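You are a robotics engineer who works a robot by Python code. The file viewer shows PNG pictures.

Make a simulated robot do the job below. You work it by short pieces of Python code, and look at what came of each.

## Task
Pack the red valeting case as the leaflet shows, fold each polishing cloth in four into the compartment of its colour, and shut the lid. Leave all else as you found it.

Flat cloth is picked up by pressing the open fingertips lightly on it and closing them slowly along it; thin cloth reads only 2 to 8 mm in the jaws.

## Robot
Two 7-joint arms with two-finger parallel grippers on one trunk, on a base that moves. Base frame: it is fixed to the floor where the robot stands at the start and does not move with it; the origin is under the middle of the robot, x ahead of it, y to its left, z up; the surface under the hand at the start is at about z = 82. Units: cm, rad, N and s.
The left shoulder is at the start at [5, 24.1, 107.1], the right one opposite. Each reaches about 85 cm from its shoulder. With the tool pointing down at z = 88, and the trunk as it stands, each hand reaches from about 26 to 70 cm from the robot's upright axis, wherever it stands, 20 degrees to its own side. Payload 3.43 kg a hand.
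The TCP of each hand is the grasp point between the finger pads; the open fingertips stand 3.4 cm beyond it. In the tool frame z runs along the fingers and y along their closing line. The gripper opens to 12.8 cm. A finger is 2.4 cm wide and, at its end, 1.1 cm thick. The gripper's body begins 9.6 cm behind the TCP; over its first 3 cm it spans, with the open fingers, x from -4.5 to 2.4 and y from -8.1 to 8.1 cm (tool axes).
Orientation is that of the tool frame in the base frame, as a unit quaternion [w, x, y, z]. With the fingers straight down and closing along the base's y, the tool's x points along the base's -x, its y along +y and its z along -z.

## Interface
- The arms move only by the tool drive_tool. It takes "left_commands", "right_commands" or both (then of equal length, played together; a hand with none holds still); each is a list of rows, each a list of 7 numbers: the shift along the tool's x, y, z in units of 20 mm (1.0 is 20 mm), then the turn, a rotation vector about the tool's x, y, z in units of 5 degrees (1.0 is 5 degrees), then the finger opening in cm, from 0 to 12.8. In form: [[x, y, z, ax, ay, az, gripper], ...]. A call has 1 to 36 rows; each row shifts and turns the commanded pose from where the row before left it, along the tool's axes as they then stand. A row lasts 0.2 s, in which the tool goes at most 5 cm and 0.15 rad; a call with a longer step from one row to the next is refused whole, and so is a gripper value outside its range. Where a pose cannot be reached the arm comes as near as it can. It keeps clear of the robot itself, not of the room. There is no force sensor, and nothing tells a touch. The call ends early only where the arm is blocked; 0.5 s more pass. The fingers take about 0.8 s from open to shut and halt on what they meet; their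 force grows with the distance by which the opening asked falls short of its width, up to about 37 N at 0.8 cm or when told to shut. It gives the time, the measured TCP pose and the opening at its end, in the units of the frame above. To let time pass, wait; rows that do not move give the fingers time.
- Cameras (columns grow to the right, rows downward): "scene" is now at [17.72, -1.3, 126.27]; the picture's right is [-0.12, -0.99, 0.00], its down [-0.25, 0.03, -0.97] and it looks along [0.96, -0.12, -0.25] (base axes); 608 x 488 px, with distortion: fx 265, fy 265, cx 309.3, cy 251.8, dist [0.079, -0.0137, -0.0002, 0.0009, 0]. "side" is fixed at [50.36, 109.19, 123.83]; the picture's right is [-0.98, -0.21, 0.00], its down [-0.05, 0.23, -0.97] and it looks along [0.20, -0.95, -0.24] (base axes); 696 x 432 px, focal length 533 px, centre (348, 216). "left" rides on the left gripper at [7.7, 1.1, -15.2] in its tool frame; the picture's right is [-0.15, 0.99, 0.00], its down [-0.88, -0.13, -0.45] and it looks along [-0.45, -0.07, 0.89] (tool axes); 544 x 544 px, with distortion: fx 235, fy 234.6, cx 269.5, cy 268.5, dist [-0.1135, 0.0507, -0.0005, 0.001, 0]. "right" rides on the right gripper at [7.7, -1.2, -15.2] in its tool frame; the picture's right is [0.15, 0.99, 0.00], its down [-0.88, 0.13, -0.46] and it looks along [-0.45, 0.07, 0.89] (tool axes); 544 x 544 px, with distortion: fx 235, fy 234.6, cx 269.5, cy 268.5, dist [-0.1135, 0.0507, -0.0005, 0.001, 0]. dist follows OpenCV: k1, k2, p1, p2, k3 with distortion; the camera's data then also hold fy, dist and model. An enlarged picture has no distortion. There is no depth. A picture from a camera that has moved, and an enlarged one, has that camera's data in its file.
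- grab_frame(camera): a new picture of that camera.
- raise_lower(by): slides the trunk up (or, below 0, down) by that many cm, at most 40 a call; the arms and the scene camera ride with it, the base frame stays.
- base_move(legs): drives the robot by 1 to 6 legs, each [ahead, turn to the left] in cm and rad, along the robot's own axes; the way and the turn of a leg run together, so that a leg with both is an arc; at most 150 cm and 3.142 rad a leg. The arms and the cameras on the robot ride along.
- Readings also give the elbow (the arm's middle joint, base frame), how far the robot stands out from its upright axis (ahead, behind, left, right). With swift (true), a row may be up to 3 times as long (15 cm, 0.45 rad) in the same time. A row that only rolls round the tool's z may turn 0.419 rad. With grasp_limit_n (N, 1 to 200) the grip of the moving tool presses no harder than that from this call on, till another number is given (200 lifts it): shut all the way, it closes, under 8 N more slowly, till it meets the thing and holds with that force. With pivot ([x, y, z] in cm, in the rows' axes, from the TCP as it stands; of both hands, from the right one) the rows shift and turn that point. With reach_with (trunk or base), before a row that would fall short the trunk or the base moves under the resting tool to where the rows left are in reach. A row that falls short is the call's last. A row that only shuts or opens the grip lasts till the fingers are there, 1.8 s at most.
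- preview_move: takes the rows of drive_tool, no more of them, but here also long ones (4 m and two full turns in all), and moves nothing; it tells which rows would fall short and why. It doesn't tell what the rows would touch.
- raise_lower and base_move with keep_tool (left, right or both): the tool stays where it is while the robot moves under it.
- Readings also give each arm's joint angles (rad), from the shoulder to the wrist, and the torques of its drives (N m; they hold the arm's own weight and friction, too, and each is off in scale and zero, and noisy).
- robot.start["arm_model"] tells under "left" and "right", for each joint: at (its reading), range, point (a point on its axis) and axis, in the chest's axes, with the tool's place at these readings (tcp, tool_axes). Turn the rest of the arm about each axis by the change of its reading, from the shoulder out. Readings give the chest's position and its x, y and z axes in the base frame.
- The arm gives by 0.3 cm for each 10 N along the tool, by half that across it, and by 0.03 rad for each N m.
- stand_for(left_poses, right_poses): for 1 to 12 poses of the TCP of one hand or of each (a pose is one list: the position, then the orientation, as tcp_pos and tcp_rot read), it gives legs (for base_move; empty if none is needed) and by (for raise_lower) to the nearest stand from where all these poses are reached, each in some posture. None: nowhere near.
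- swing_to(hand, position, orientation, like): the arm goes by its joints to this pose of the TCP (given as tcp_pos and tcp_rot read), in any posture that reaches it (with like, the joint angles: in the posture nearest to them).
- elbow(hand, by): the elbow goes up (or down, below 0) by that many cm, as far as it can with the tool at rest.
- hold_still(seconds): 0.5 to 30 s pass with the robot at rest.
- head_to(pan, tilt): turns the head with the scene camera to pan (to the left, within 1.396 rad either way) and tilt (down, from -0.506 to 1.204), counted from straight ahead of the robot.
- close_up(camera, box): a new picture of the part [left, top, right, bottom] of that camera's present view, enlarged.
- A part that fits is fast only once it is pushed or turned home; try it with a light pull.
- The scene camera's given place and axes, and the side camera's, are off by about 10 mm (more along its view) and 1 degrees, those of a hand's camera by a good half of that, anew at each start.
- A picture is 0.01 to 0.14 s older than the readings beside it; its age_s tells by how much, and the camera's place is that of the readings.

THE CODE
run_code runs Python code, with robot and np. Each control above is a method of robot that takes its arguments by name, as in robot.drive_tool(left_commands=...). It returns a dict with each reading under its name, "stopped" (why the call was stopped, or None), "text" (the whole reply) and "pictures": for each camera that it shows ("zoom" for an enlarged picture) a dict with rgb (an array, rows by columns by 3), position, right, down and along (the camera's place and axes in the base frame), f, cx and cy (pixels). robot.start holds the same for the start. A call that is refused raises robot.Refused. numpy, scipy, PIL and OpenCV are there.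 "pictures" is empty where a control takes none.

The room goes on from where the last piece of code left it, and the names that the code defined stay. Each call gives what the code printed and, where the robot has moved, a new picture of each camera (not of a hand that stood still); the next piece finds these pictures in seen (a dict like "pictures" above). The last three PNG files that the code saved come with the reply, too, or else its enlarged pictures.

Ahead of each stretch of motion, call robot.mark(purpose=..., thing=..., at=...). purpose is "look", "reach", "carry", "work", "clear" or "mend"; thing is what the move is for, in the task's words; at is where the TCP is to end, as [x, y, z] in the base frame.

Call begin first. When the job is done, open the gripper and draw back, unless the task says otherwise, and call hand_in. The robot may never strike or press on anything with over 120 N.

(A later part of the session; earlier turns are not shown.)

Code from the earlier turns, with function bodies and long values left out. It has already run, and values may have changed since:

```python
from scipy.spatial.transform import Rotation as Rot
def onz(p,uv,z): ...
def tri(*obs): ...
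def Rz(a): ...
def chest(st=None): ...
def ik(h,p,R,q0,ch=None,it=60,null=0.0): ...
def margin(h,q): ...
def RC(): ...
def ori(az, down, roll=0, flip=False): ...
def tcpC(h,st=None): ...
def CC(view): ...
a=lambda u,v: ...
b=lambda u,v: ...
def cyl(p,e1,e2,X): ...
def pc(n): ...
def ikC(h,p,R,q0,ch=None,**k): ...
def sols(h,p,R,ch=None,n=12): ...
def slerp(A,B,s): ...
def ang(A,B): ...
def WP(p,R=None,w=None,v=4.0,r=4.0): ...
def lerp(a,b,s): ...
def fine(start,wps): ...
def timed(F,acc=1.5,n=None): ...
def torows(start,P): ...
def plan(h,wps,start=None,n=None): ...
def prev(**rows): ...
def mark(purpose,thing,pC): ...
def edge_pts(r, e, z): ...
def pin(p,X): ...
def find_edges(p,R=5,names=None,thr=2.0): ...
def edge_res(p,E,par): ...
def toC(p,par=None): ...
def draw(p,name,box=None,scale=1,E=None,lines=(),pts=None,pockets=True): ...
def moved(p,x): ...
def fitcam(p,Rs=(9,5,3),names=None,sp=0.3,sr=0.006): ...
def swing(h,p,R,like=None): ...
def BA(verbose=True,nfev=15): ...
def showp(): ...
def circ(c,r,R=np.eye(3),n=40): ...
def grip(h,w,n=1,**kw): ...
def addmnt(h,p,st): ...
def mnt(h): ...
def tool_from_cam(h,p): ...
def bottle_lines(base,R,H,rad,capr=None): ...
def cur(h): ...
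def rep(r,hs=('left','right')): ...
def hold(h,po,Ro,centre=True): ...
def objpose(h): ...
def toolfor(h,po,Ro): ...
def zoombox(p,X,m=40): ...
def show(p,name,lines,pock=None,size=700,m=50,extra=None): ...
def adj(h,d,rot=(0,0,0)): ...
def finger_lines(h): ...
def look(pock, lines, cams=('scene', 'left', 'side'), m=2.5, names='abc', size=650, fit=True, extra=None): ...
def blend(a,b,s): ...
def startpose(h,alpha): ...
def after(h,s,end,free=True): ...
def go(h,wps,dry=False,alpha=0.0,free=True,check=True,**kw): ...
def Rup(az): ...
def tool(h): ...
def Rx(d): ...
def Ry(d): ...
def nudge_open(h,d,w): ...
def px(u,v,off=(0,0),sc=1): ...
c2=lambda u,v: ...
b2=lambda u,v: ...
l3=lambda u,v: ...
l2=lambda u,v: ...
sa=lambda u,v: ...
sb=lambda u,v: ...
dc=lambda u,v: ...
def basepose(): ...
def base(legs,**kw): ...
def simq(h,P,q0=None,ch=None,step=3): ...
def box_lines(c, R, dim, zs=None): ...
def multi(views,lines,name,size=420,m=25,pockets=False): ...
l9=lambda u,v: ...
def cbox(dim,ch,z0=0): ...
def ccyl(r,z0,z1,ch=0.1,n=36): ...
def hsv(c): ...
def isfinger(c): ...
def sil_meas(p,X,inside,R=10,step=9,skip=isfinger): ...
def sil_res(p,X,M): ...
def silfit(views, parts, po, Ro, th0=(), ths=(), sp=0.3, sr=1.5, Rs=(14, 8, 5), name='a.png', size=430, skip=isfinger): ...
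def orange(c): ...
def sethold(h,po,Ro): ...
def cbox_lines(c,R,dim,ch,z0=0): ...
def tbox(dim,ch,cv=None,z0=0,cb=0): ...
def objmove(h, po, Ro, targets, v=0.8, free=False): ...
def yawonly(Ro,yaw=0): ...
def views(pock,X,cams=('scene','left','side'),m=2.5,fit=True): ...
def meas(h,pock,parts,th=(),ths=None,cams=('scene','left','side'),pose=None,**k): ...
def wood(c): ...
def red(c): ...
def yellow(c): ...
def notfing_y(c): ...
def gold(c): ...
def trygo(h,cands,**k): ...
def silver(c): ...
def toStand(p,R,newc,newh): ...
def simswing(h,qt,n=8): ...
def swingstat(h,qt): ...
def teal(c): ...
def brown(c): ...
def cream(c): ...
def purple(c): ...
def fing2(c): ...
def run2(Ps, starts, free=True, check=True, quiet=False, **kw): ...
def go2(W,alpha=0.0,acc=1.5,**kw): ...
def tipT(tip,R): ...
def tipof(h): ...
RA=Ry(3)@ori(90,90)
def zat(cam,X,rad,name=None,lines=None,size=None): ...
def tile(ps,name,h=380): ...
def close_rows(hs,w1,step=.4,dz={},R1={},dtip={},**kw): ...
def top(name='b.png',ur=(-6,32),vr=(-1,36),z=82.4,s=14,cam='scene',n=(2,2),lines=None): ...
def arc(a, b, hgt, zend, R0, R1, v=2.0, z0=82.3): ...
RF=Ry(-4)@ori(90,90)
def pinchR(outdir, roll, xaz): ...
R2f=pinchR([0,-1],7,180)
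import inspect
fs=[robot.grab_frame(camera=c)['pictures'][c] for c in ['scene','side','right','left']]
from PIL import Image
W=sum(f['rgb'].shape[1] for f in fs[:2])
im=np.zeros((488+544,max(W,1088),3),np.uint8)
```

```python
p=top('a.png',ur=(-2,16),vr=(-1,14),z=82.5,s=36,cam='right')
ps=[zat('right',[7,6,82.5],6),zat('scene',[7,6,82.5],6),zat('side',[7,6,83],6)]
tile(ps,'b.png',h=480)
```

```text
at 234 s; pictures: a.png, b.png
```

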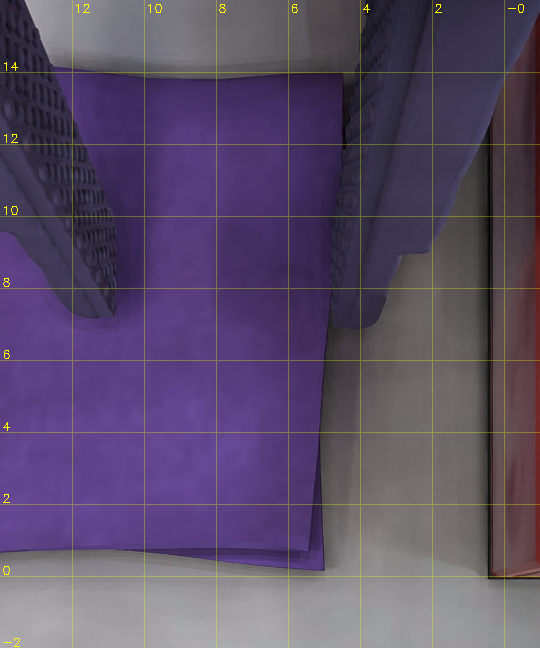

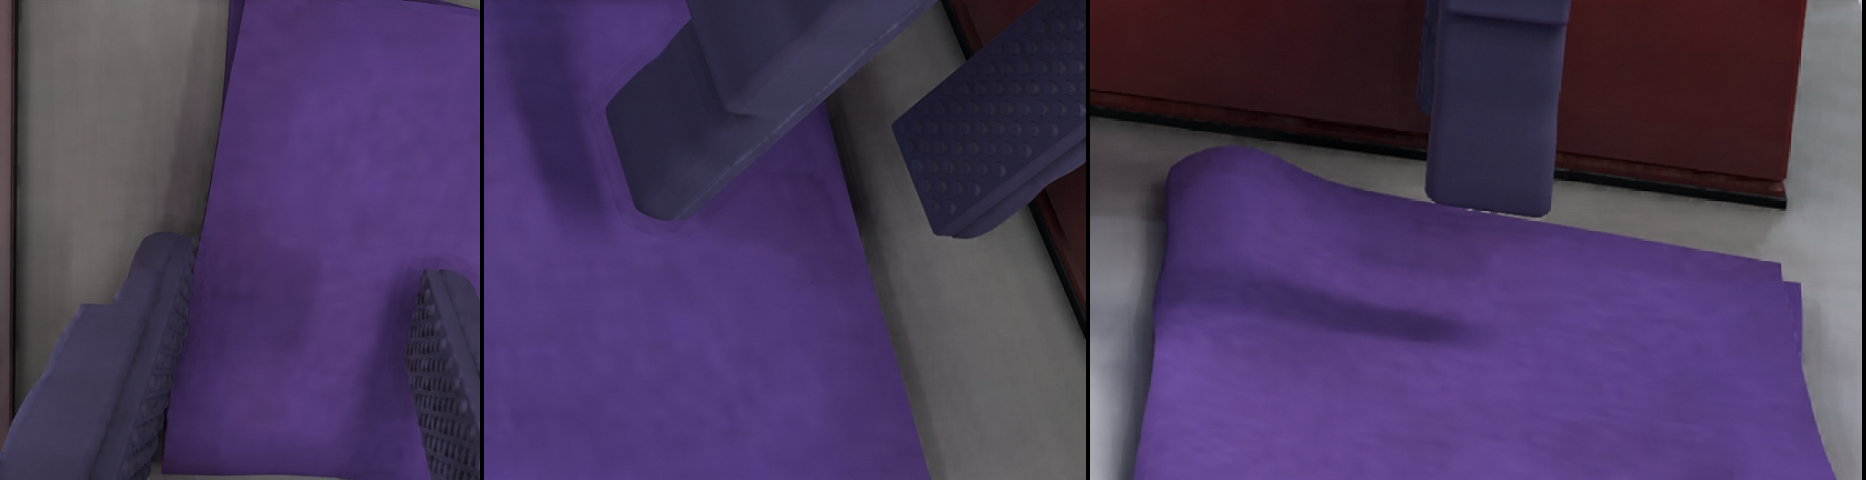

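```python
def pinch_rows(h,inner,outdir,xaz,sched,zi,**kw):
    # inner: (u,v) of inner finger's face at its tip, kept still; sched: list of (w,roll)
    o=np.array([outdir[0],outdir[1],0.]);o/=np.linalg.norm(o);P=[]
    for w,ro in sched:
        R=pinchR(outdir,ro,xaz);y=R[:,1]*np.sign(R[:,1]@o)   # closing axis, pointing outward
        c=np.r_[inner,zi]-o*0.55      # centre of inner fingertip
        tip=c+y*(max(w,1.0)/2+0.55)
        P.append((tipT(tip,R),R,w))
    return P
mark('reach','purple cloth',[7.0,6.5,85.6])
P0=pinch_rows('right',[7.0,9.45],[0,-1],180,[(5.0,7)],82.58)
print(P0[0][0]+3.4*P0[0][1][:,2])
go('right',[WP(P0[0][0],P0[0][1],w=5.0,v=1.2)],free=False)
tile([zat('right',[7,7,82.5],6),zat('scene',[7,7,82.5],6),zat('side',[7,7,83],6)],'b.png',h=480)
```

```text
[ 7.    6.97 82.21]
t 235.0 stopped: None | chest [-29.36  32.34 117.42] head 0.6
right [ 7.13  6.58 86.01] z [ 0.    0.12 -0.99] x [-1.  0. -0.] w 5.05 err [0.13 0.02 0.42] [-0.25 -0.16 -0.24] 
   q [ 1.5   1.2  -1.78  2.15 -1.68  1.26 -2.16] elb [-10. -20. 116.] tq [ 6.2 -1.3  3.2  0.2 -0.  -0.2 -0.1]
at 235 s; pictures: scene, right, side, b.png
```

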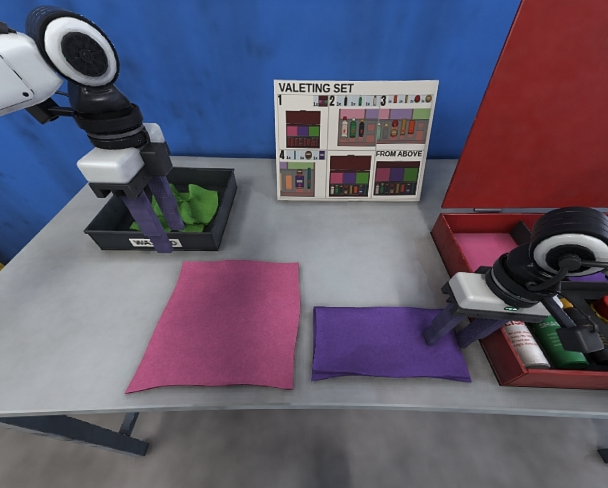

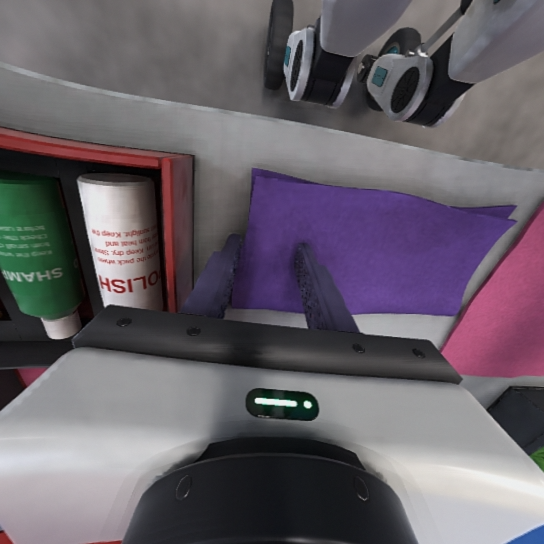

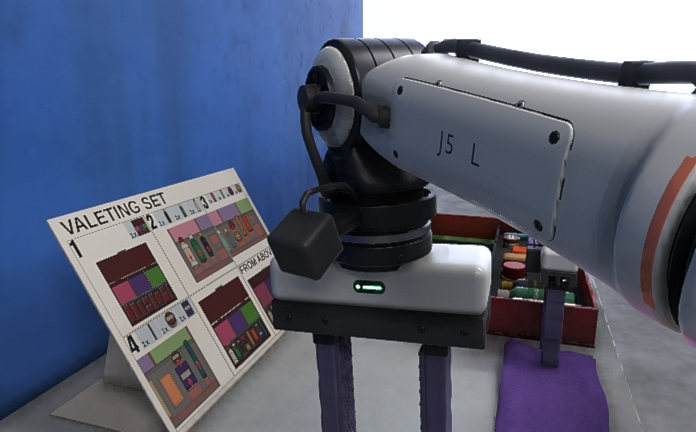

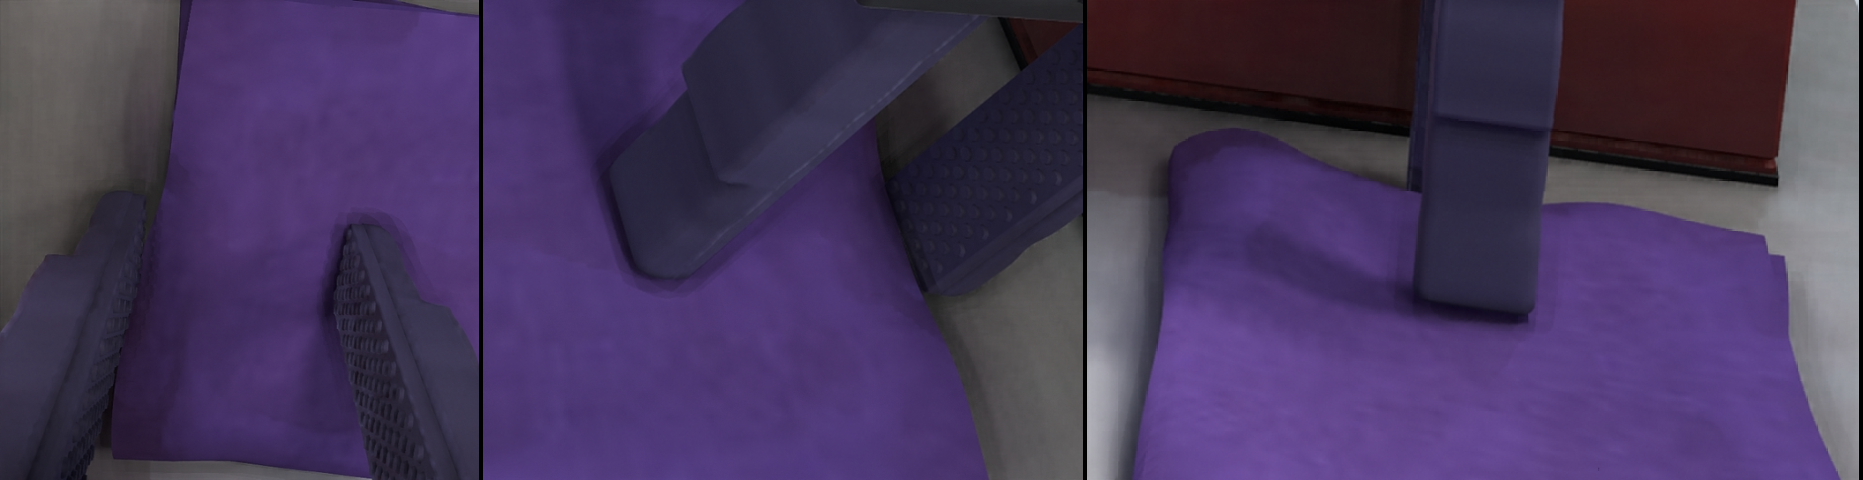

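```python
mark('work','purple cloth',[7.0,8.2,85.8])
s=startpose('right',0)
P=pinch_rows('right',[7.0,9.45],[0,-1],180,[(4.7,9.5),(4.3,10.5),(3.9,11.5),(3.5,12.5),(3.1,13.8),(2.7,15),(2.3,16),(1.9,16.5),(1.4,16.5),(0.8,16.5),(0,16.5)],82.82)
for p,R,w in P[::2]:print((p+3.4*R[:,2]).round(2),w)
r=run2({'right':P},{'right':s},free=False)
tile([zat('right',[7,9,83.5],6),zat('scene',[7,9,83.5],6),zat('side',[7,9,83.5],6)],'b.png',h=480)
```

```text
[ 7.    7.14 82.34] 4.7
[ 7.    7.55 82.32] 3.9
[ 7.    7.96 82.32] 3.1
[ 7.    8.37 82.35] 2.3
[ 7.    8.8  82.46] 1.4
[ 7.    8.99 82.52] 0
t 237.9 stopped: None | chest [-29.34  32.33 117.41] head 0.6
right [ 7.02  8.02 85.86] z [ 0.    0.29 -0.96] x [-1. -0. -0.] w 0.85 err [ 0.02 -0.    0.08] [ 0.27 -0.15  0.09] 
   q [ 1.45  1.26 -1.75  2.13 -1.57  1.11 -2.3 ] elb [-12. -20. 116.] tq [ 6.3  0.2  4.4  0.4  0.1 -0.2 -0.1]
at 238 s; pictures: scene, right, side, b.png
```

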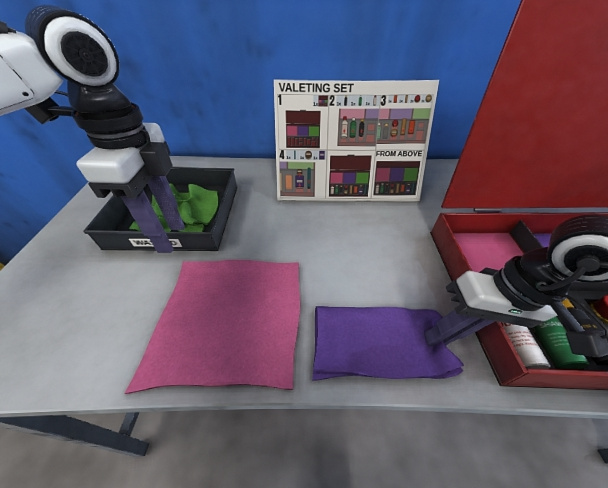

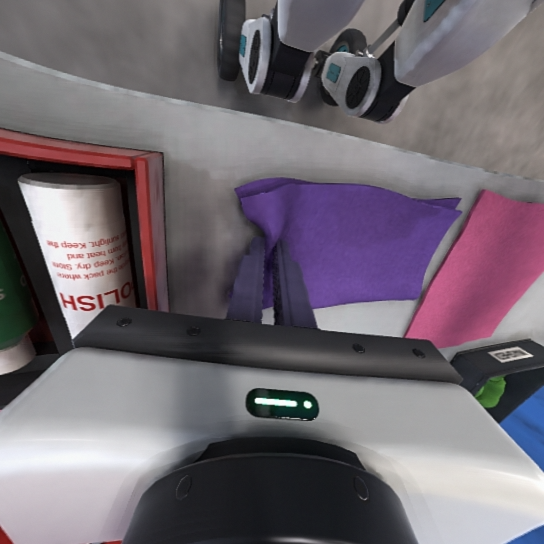

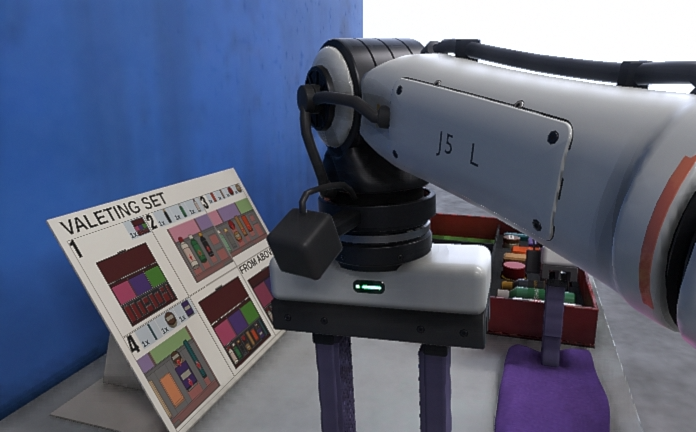

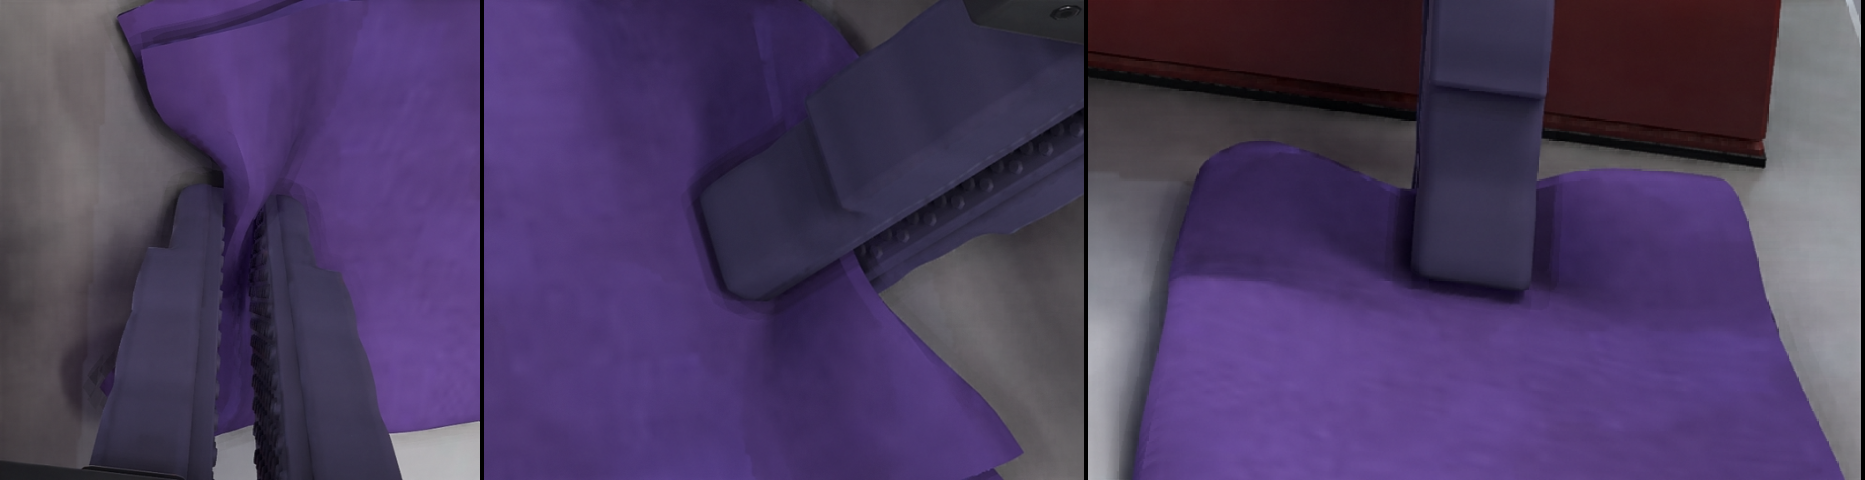

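```python
R0=pinchR([0,-1],16.5,180);R1=pinchR([0,1],13,180)
mark('work','purple cloth',[7.0,27.6,87.7])
go('right',arc([7.0,9.0],[7.1,26.9],8.3,84.5,R0,R1,z0=82.6))
p=top()
tile([zat('right',[7,27,84],8),zat('scene',[7,25,83.5],9)],'a.png',h=520)
```

```text
t 241.1 stopped: None | chest [-29.32  32.42 117.01] head 0.6
right [ 7.11 27.6  87.87] z [-0.   -0.23 -0.97] x [-1.  0. -0.] w 0.84 err [ 0.01 -0.06  0.05] [-0.07 -0.   -0.2 ] 
   q [ 1.62  0.22 -1.82  1.83 -1.57  1.55 -1.52] elb [  7.   4. 118.] tq [11.5 -0.6  5.4 -0.3  0.   0.1 -0.1]
at 241 s; pictures: scene, right, side, b.png, a.png
```

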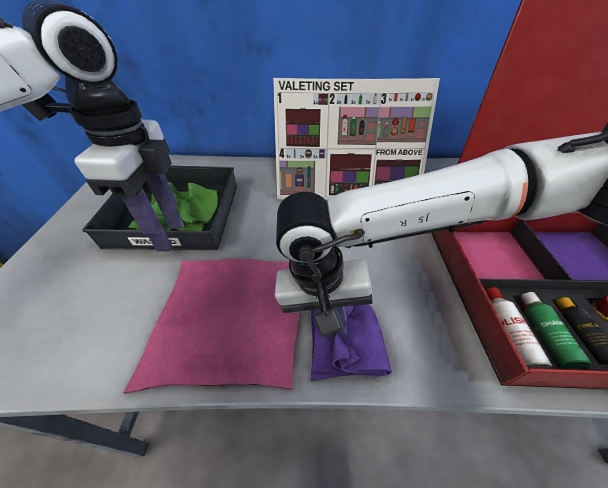

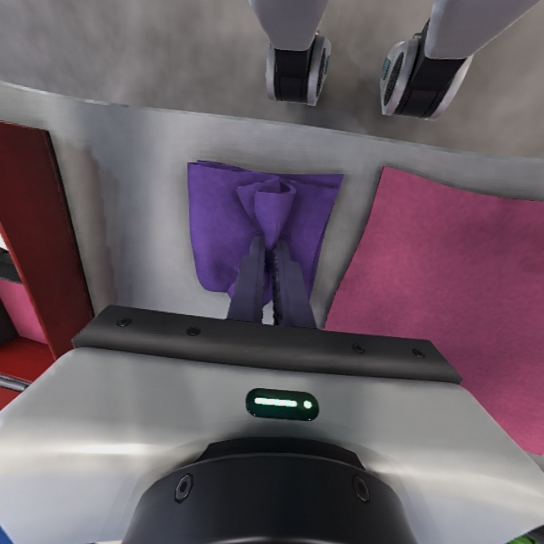

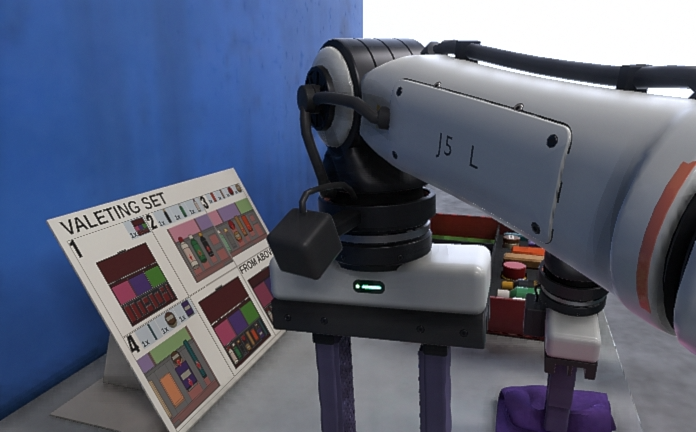

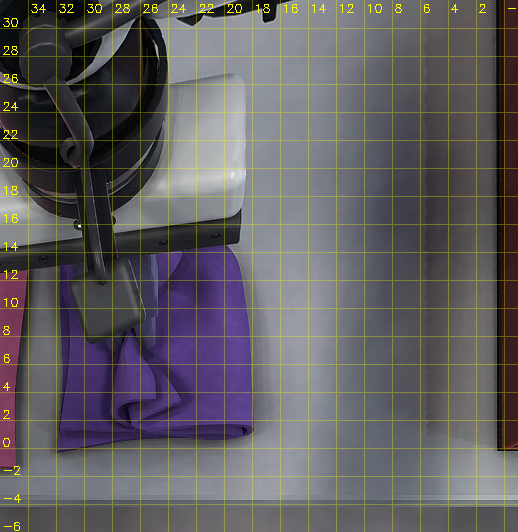

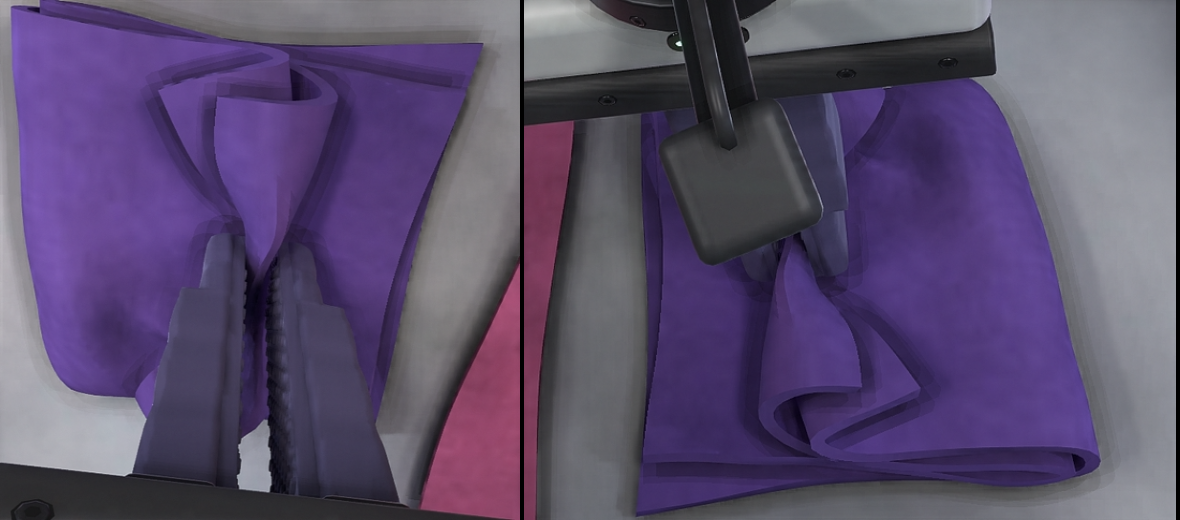

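```python
RF2=pinchR([0,1],4,180)
mark('clear','purple cloth',[7.1,29.8,88.2])
go('right',[WP(tipT([7.1,29.6,84.8],RF2),RF2,w=6.0,v=0.9)])
tile([zat('right',[7,28,84],8),zat('scene',[7,26,83.5],9)],'a.png',h=520)
```

```text
t 242.7 stopped: None | chest [-29.31  32.43 117.01] head 0.6
right [ 7.14 29.8  88.15] z [-0.   -0.07 -1.  ] x [-1.  0.  0.] w 6.04 err [ 0.04 -0.04 -0.04] [ 0.07  0.07 -0.08] 
   q [ 1.6   0.28 -1.77  1.88 -1.6   1.45 -1.53] elb [  6.   2. 118.] tq [11.3 -0.7  6.3 -0.3 -0.1 -0.1 -0.1]
at 243 s; pictures: scene, right, side, a.png
```

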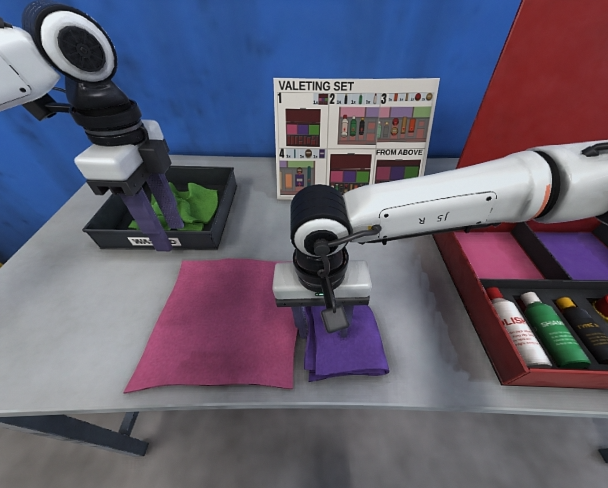

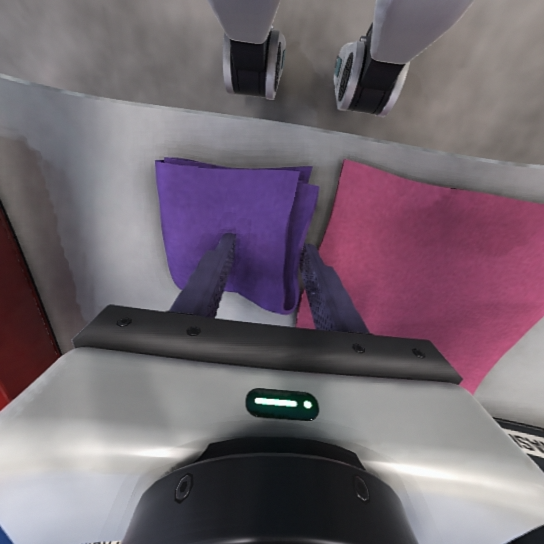

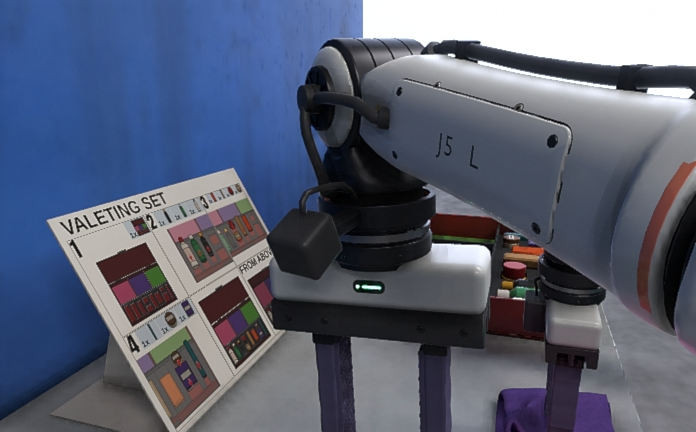

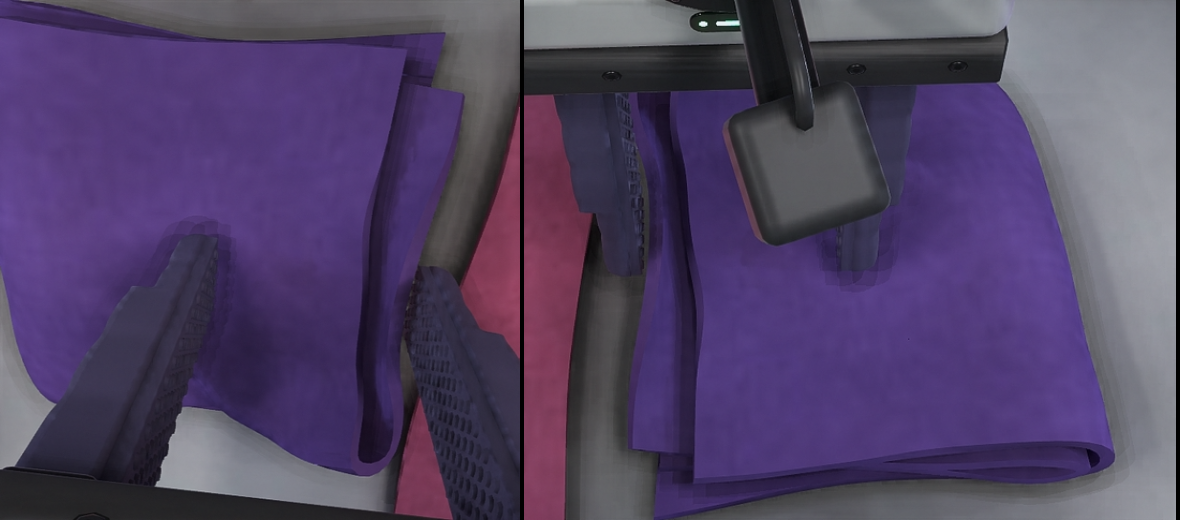

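```python
p1=top('a.png',ur=(-3,19),vr=(15,36),z=83.2,s=28,cam='right')
p2=top('b.png',ur=(-3,19),vr=(15,36),z=83.2,s=28,cam='scene')
tile([zat('side',[7,24,85],7)],'c.png',h=480)
```

```text
at 243 s; pictures: a.png, b.png, c.png
```

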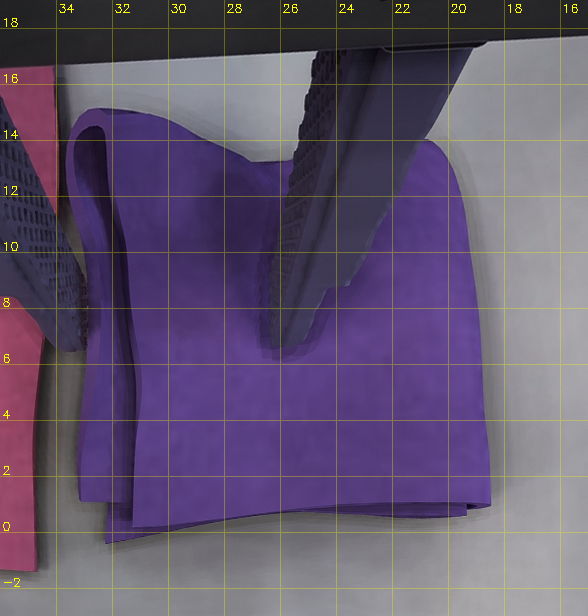

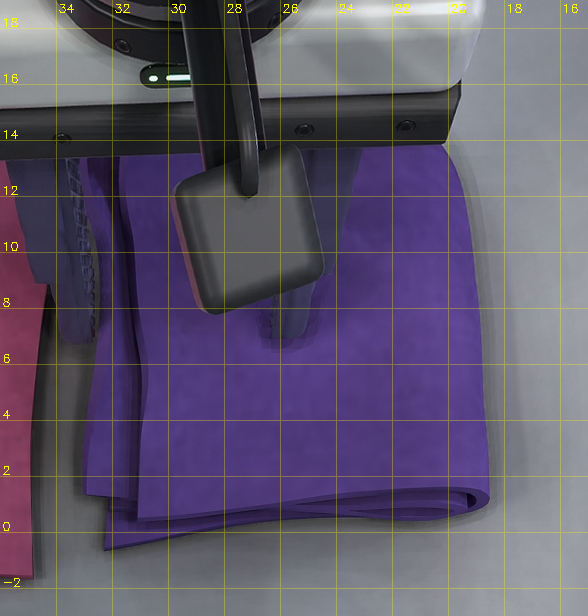

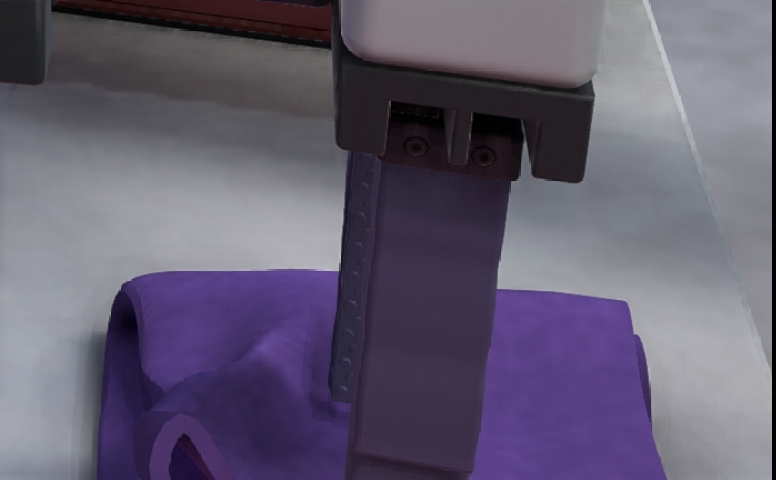

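```python
P0=pinch_rows('right',[7.0,22.8],[0,-1],180,[(5.0,18)],84.6)
tp=P0[0][0]+3.4*P0[0][1][:,2];print(tp)
Rm=pinchR([0,-1],6,180)
mark('reach','purple cloth',P0[0][0])
go('right',[WP(tipT([7.1,29.3,88.0],RF2),RF2,v=2.5,r=2),WP(tipT([7.0,20.3,88.3],P0[0][1]),P0[0][1],w=5.0,v=3,r=3),WP(P0[0][0],P0[0][1],w=5.0,v=1.3)])
tile([zat('right',[7,21,83.5],7),zat('scene',[7,21,83.5],7),zat('side',[7,21,84],6)],'b.png',h=480)
```

```text
[ 7.   20.45 83.66]
t 245.1 stopped: None | chest [-29.31  32.28 117.17] head 0.6
right [ 7.22 19.63 86.94] z [ 0.    0.31 -0.95] x [-1. -0. -0.] w 5.06 err [0.22 0.23 0.05] [-0.15 -0.17  0.14] 
   q [ 1.46  0.93 -1.73  2.16 -1.66  1.11 -1.92] elb [ -4. -15. 115.] tq [ 9.9 -1.   5.4  0.9  0.1 -0.4 -0.1]
at 245 s; pictures: scene, right, side, b.png
```

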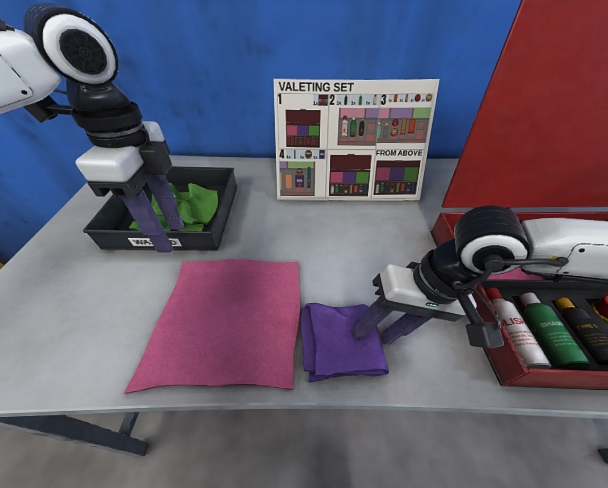

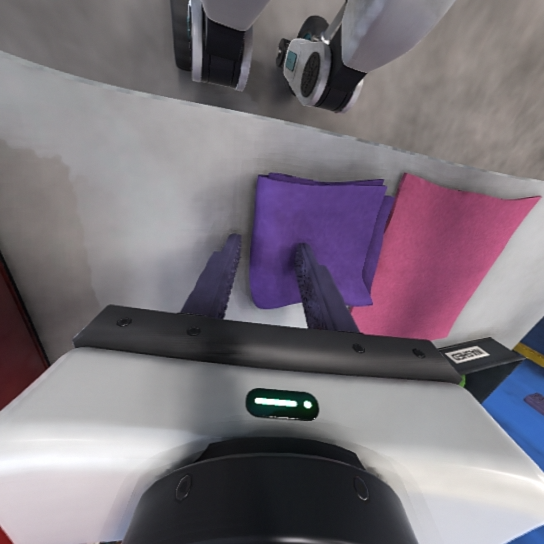

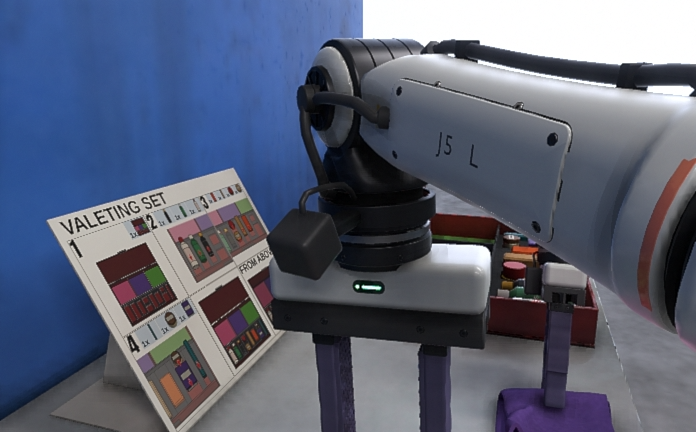

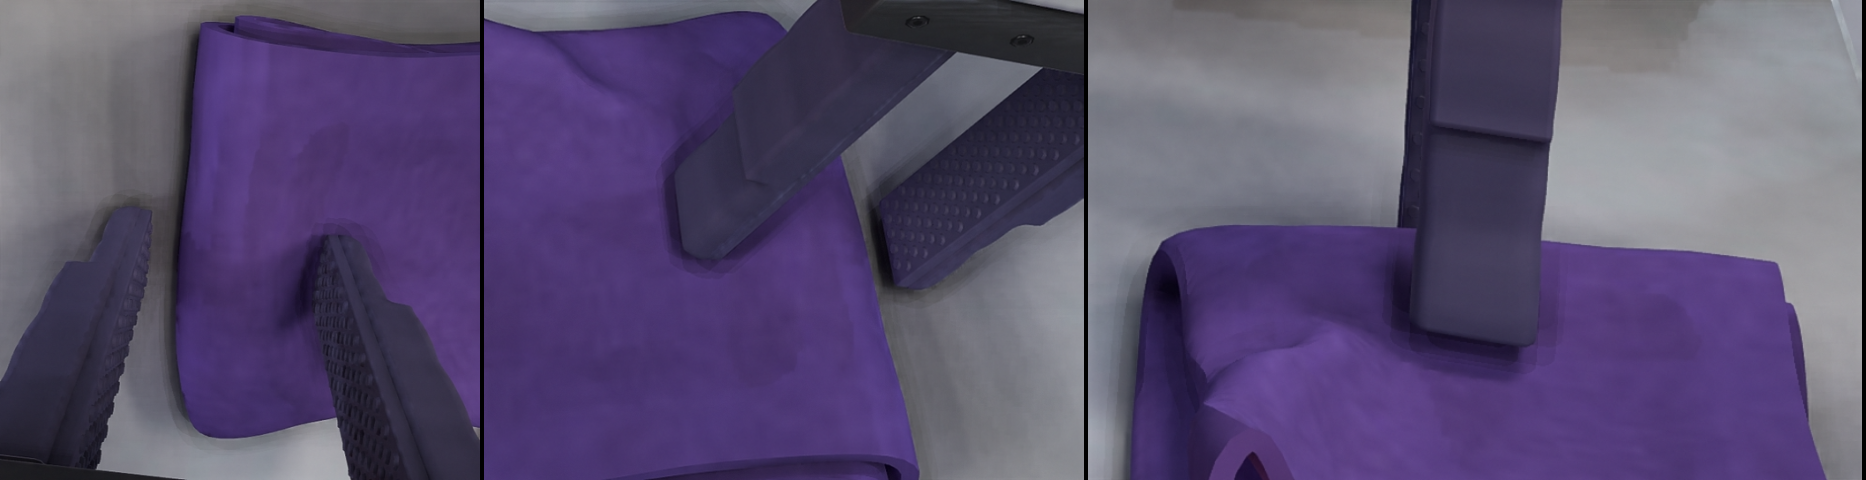

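```python
s=startpose('right',0)
P=pinch_rows('right',[7.0,22.8],[0,-1],180,[(4.7,19.5)],84.3)+pinch_rows('right',[7.0,22.8],[0,-1],180,[(4.3,21),(3.9,22.5),(3.5,24.5),(3.1,26.5),(2.7,28),(2.3,29),(1.8,29),(1.3,29),(0,29)],84.1)
for p,R,w in P[::2]:print((p+3.4*R[:,2]).round(2),w)
mark('work','purple cloth',P[-1][0])
r=run2({'right':P},{'right':s},free=False)
tile([zat('right',[7,22,84.5],7),zat('scene',[7,22,84.5],7),zat('side',[7,22,84.5],6)],'b.png',h=480)
```

```text
[ 7.   20.62 83.33] 4.7
[ 7.   21.04 83.14] 3.9
[ 7.   21.47 83.16] 3.1
[ 7.   21.86 83.28] 2.3
[ 7.   22.3  83.52] 1.3
t 247.5 stopped: None | chest [-29.34  32.27 117.18] head 0.6
right [ 7.03 20.71 86.62] z [ 0.    0.49 -0.87] x [-1. -0. -0.] w 0.89 err [ 0.03 -0.07  0.06] [ 0.2  -0.25  0.17] 
   q [ 1.36  1.03 -1.69  2.15 -1.58  0.92 -2.08] elb [ -6. -17. 113.] tq [ 8.3 -0.7  4.4  1.1 -0.  -0.1 -0. ]
at 248 s; pictures: scene, right, side, b.png
```

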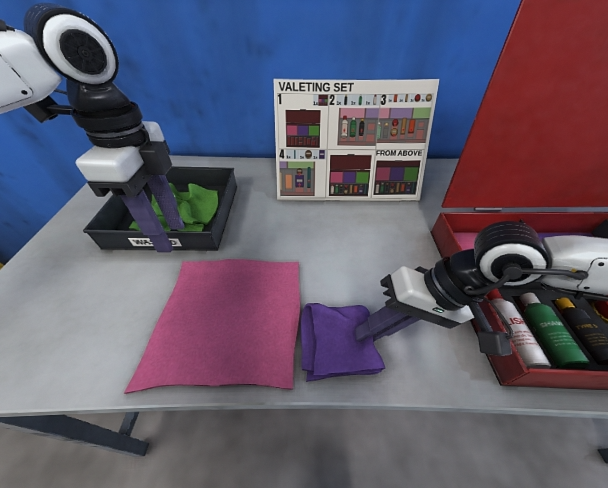

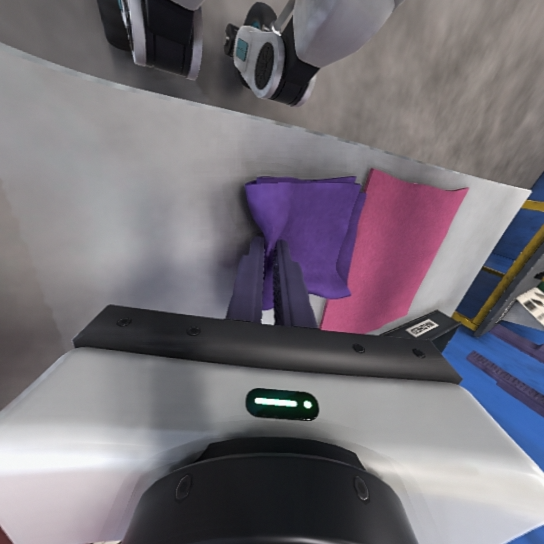

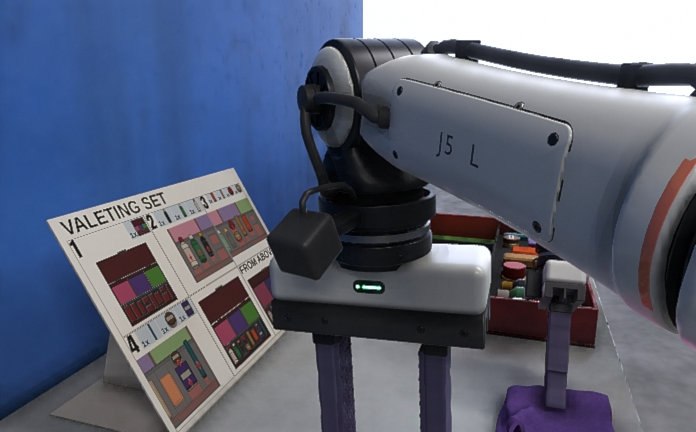

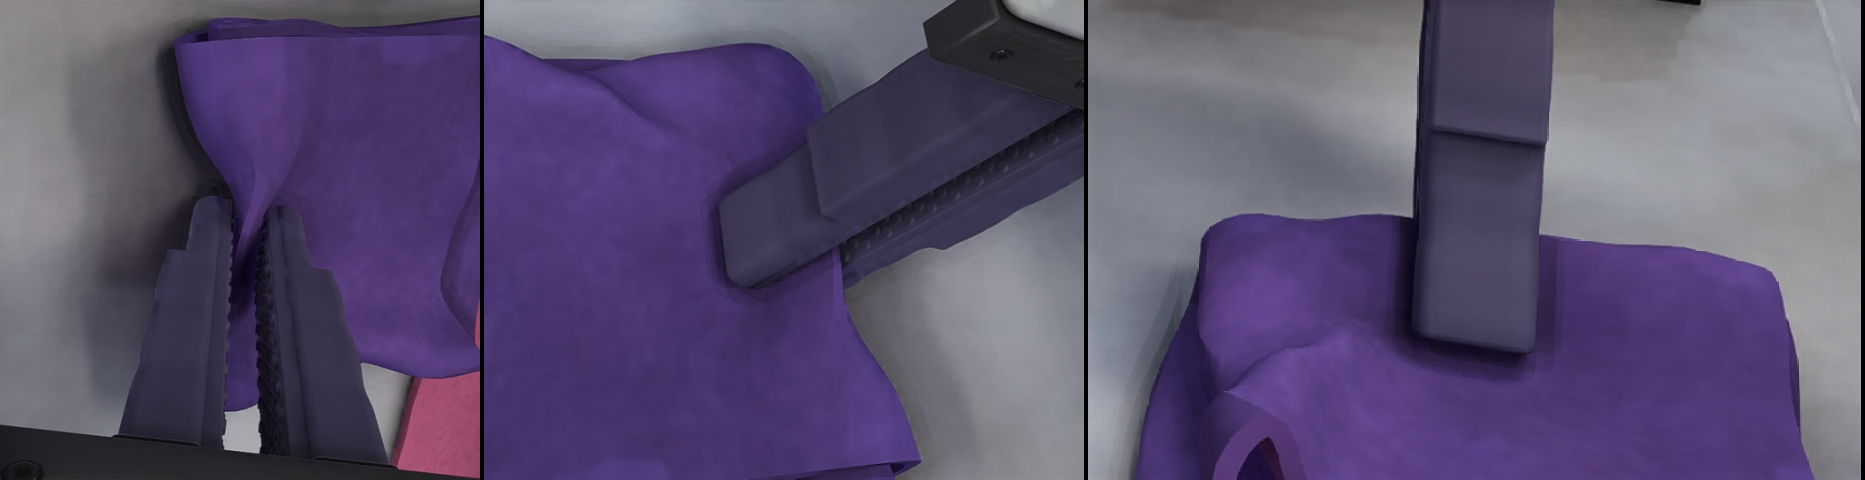

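```python
Ra=pinchR([0,-1],29,180);Rb=pinchR([-0.5,-0.87],25,150)
Rc=pinchR([-1,0],25,90);Rc2=Rx(-8)@Rc
print(Rc2[:,2])
w=[WP(tipT([7.5,22.5,92],Ra),Ra,v=2.2),WP(tipT([11,17,101],Rb),Rb,v=3),WP(tipT([24,-10,102],Rc),Rc,v=4),WP(tipT([29,-28.7,101],Rc2),Rc2,v=4),WP(tipT([30,-28.7,94],Rc2),Rc2,v=2),WP(tipT([24,-28.7,84.5],Rc2),Rc2,v=2)]
go('right',w,dry=True)
rows,P=plan('right',w,startpose('right',0));o=simq('right',P)
```

```text
[ 0.42 -0.13 -0.9 ]
31 rows: every row is in reach
0 [ 7. 21. 88.] [ 1.37  1.02 -1.66  2.16 -1.57  0.96 -2.07] e 0.0 elb [ -6. -17. 113.]
3 [ 8. 21. 94.] [ 1.46  1.05 -1.52  2.19 -1.44  1.1  -2.01] e 0.0 elb [ -7. -17. 115.]
6 [  9.  18. 100.] [ 1.59  1.11 -1.43  2.23 -1.41  1.22 -1.71] e 0.0 elb [ -8. -18. 118.]
9 [ 11.  13. 104.] [ 1.69  1.18 -1.39  2.21 -1.41  1.34 -1.45] e 0.0 elb [-10. -20. 119.]
12 [ 16.   4. 105.] [ 1.69  1.31 -1.4   2.08 -1.51  1.38 -1.33] e 0.0 elb [-14. -21. 119.]
15 [ 21.  -6. 105.] [ 1.69  1.34 -1.41  1.87 -1.63  1.42 -1.18] e 0.0 elb [-15. -21. 119.]
18 [ 24. -17. 105.] [ 1.68  1.31 -1.42  1.56 -1.7   1.41 -1.33] e 0.0 elb [-14. -21. 119.]
21 [ 27. -27. 103.] [ 1.65  1.23 -1.44  1.14 -1.72  1.33 -1.68] e 0.0 elb [-12. -20. 118.]
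24 [ 28. -28.  97.] [ 1.52  1.23 -1.46  1.12 -1.7   1.17 -1.69] e 0.0 elb [-12. -20. 117.]
27 [ 25. -28.  92.] [ 1.39  1.32 -1.48  1.24 -1.7   1.04 -1.64] e 0.0 elb [-14. -21. 116.]
30 [ 23. -28.  88.] [ 1.27  1.39 -1.49  1.33 -1.71  0.91 -1.59] e 0.0 elb [-17. -22. 115.]
at 248 s; pictures: scene, side
```

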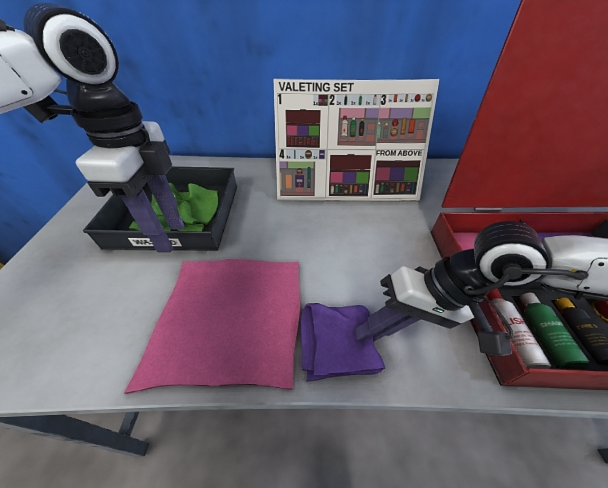

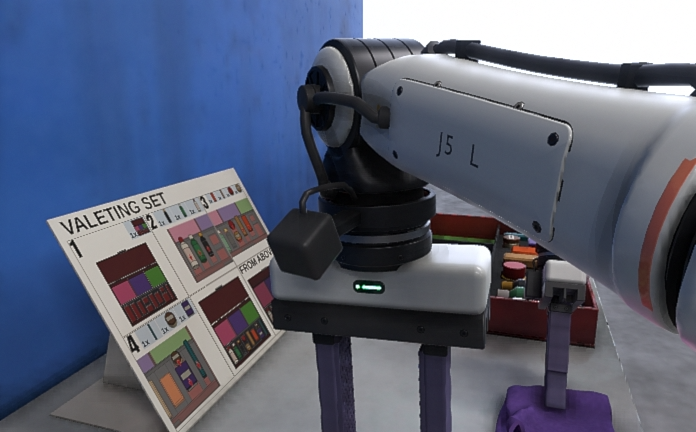

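```python
mark('carry','purple cloth',[22.5,-28.7,87.5])
go('right',[WP(tipT([7.5,22.8,91],Ra),Ra,v=2.2),WP(tipT([12,16,99],Rb),Rb,v=3)])
t=tipof('right')
tile([zat('right',t+[0,0,-4],10),zat('scene',t+[0,0,-5],11),zat('side',t+[0,0,-5],11)],'b.png',h=480)
```

```text
t 250.1 stopped: None | chest [-29.33  32.33 117.15] head 0.6
right [ 11.17  14.79 101.93] z [ 0.21  0.37 -0.91] x [-0.87  0.5  -0.  ] w 0.84 err [-0.12  0.04 -0.15] [ 0.02 -0.09 -0.02] 
   q [ 1.71  1.16 -1.5   2.21 -1.42  1.25 -1.54] elb [ -9. -19. 119.] tq [ 8.9 -1.4  5.6 -2.  -0.1 -0.7  0.1]
at 250 s; pictures: scene, right, side, b.png
```

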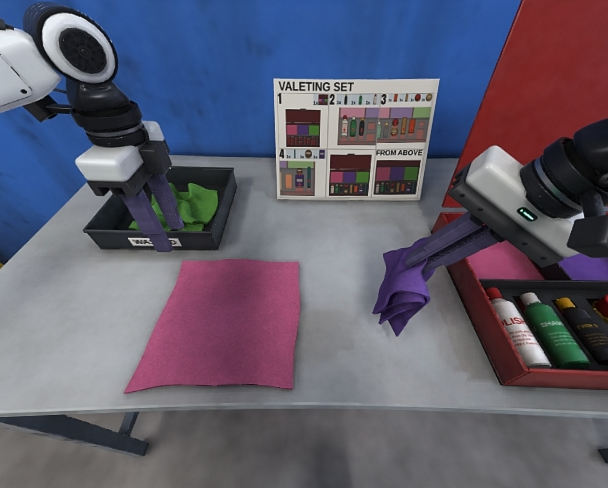

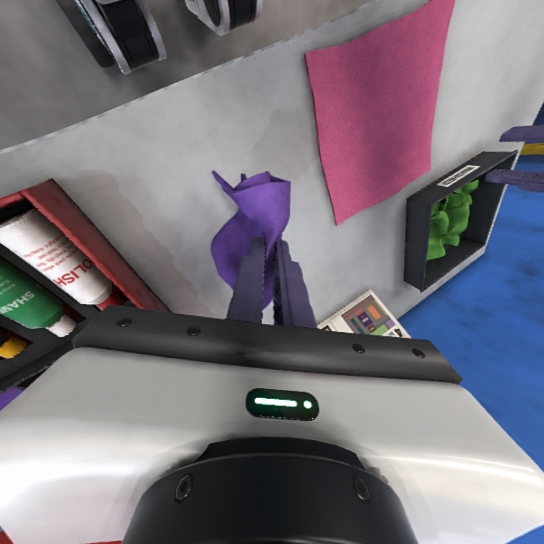

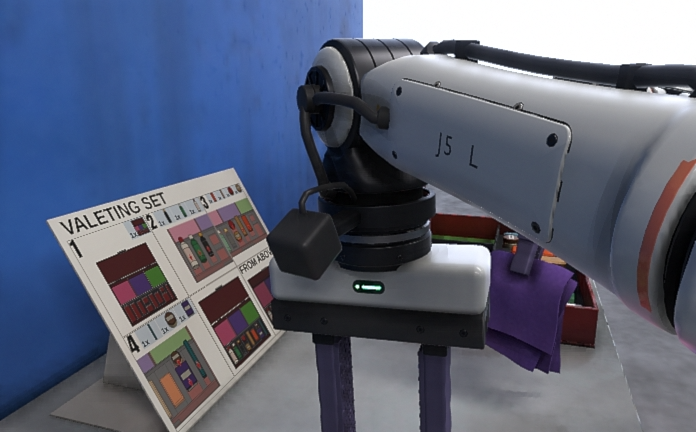

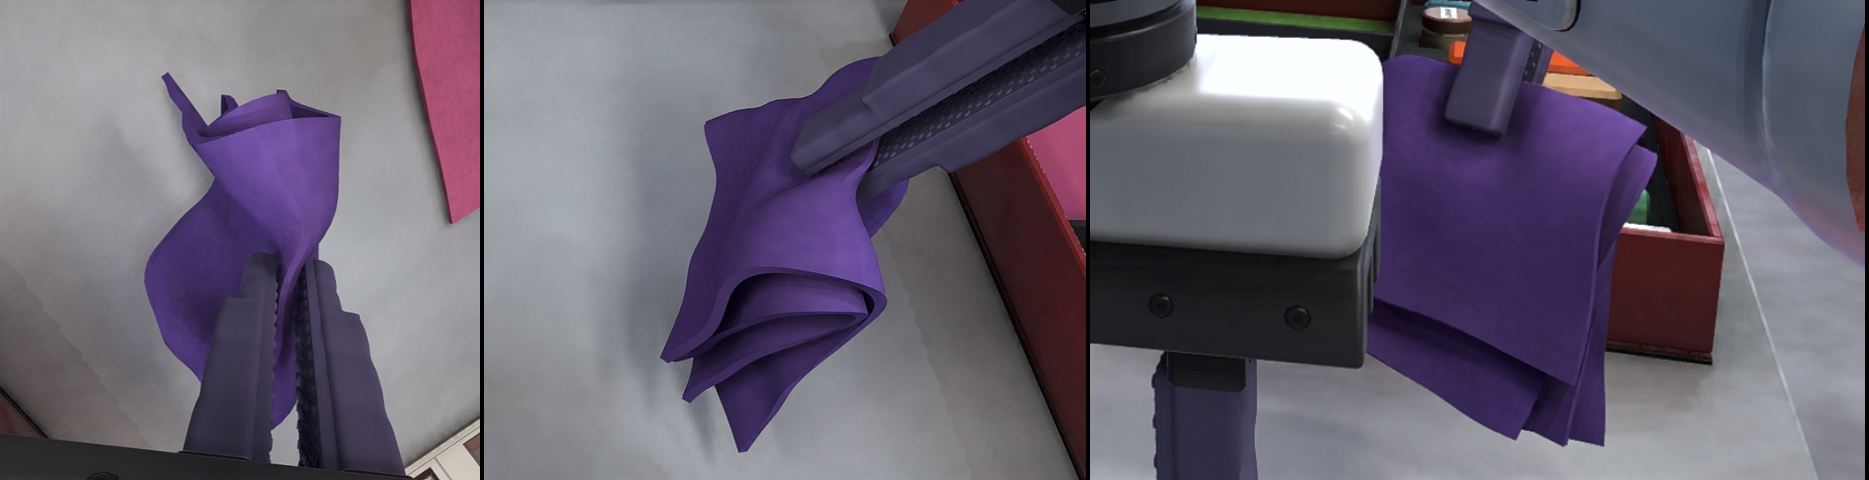

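```python
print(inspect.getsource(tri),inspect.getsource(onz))
Z=[zat('right',t+[0,0,-4],10),zat('scene',t+[0,0,-5],11),zat('side',t+[0,0,-5],11)]
def TP(Z,i,x,y,h=480):
    off=sum(int(round(p['rgb'].shape[1]*h/p['rgb'].shape[0]))+4 for p in Z[:i]);s=Z[i]['rgb'].shape[0]/h
    return (Z[i],((x-off)*s,y*s))
print([p['rgb'].shape for p in Z],t)
```

```text
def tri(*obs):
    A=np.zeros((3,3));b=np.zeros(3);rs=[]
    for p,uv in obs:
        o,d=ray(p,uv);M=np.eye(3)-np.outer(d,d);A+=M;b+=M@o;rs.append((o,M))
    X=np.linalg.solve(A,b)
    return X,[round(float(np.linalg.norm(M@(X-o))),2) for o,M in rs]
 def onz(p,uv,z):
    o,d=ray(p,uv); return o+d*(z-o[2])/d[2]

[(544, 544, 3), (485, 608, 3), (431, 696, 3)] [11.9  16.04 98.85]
at 251 s; pictures: 1124_zoom.png, 1126_zoom.png, 1128_zoom.png
```

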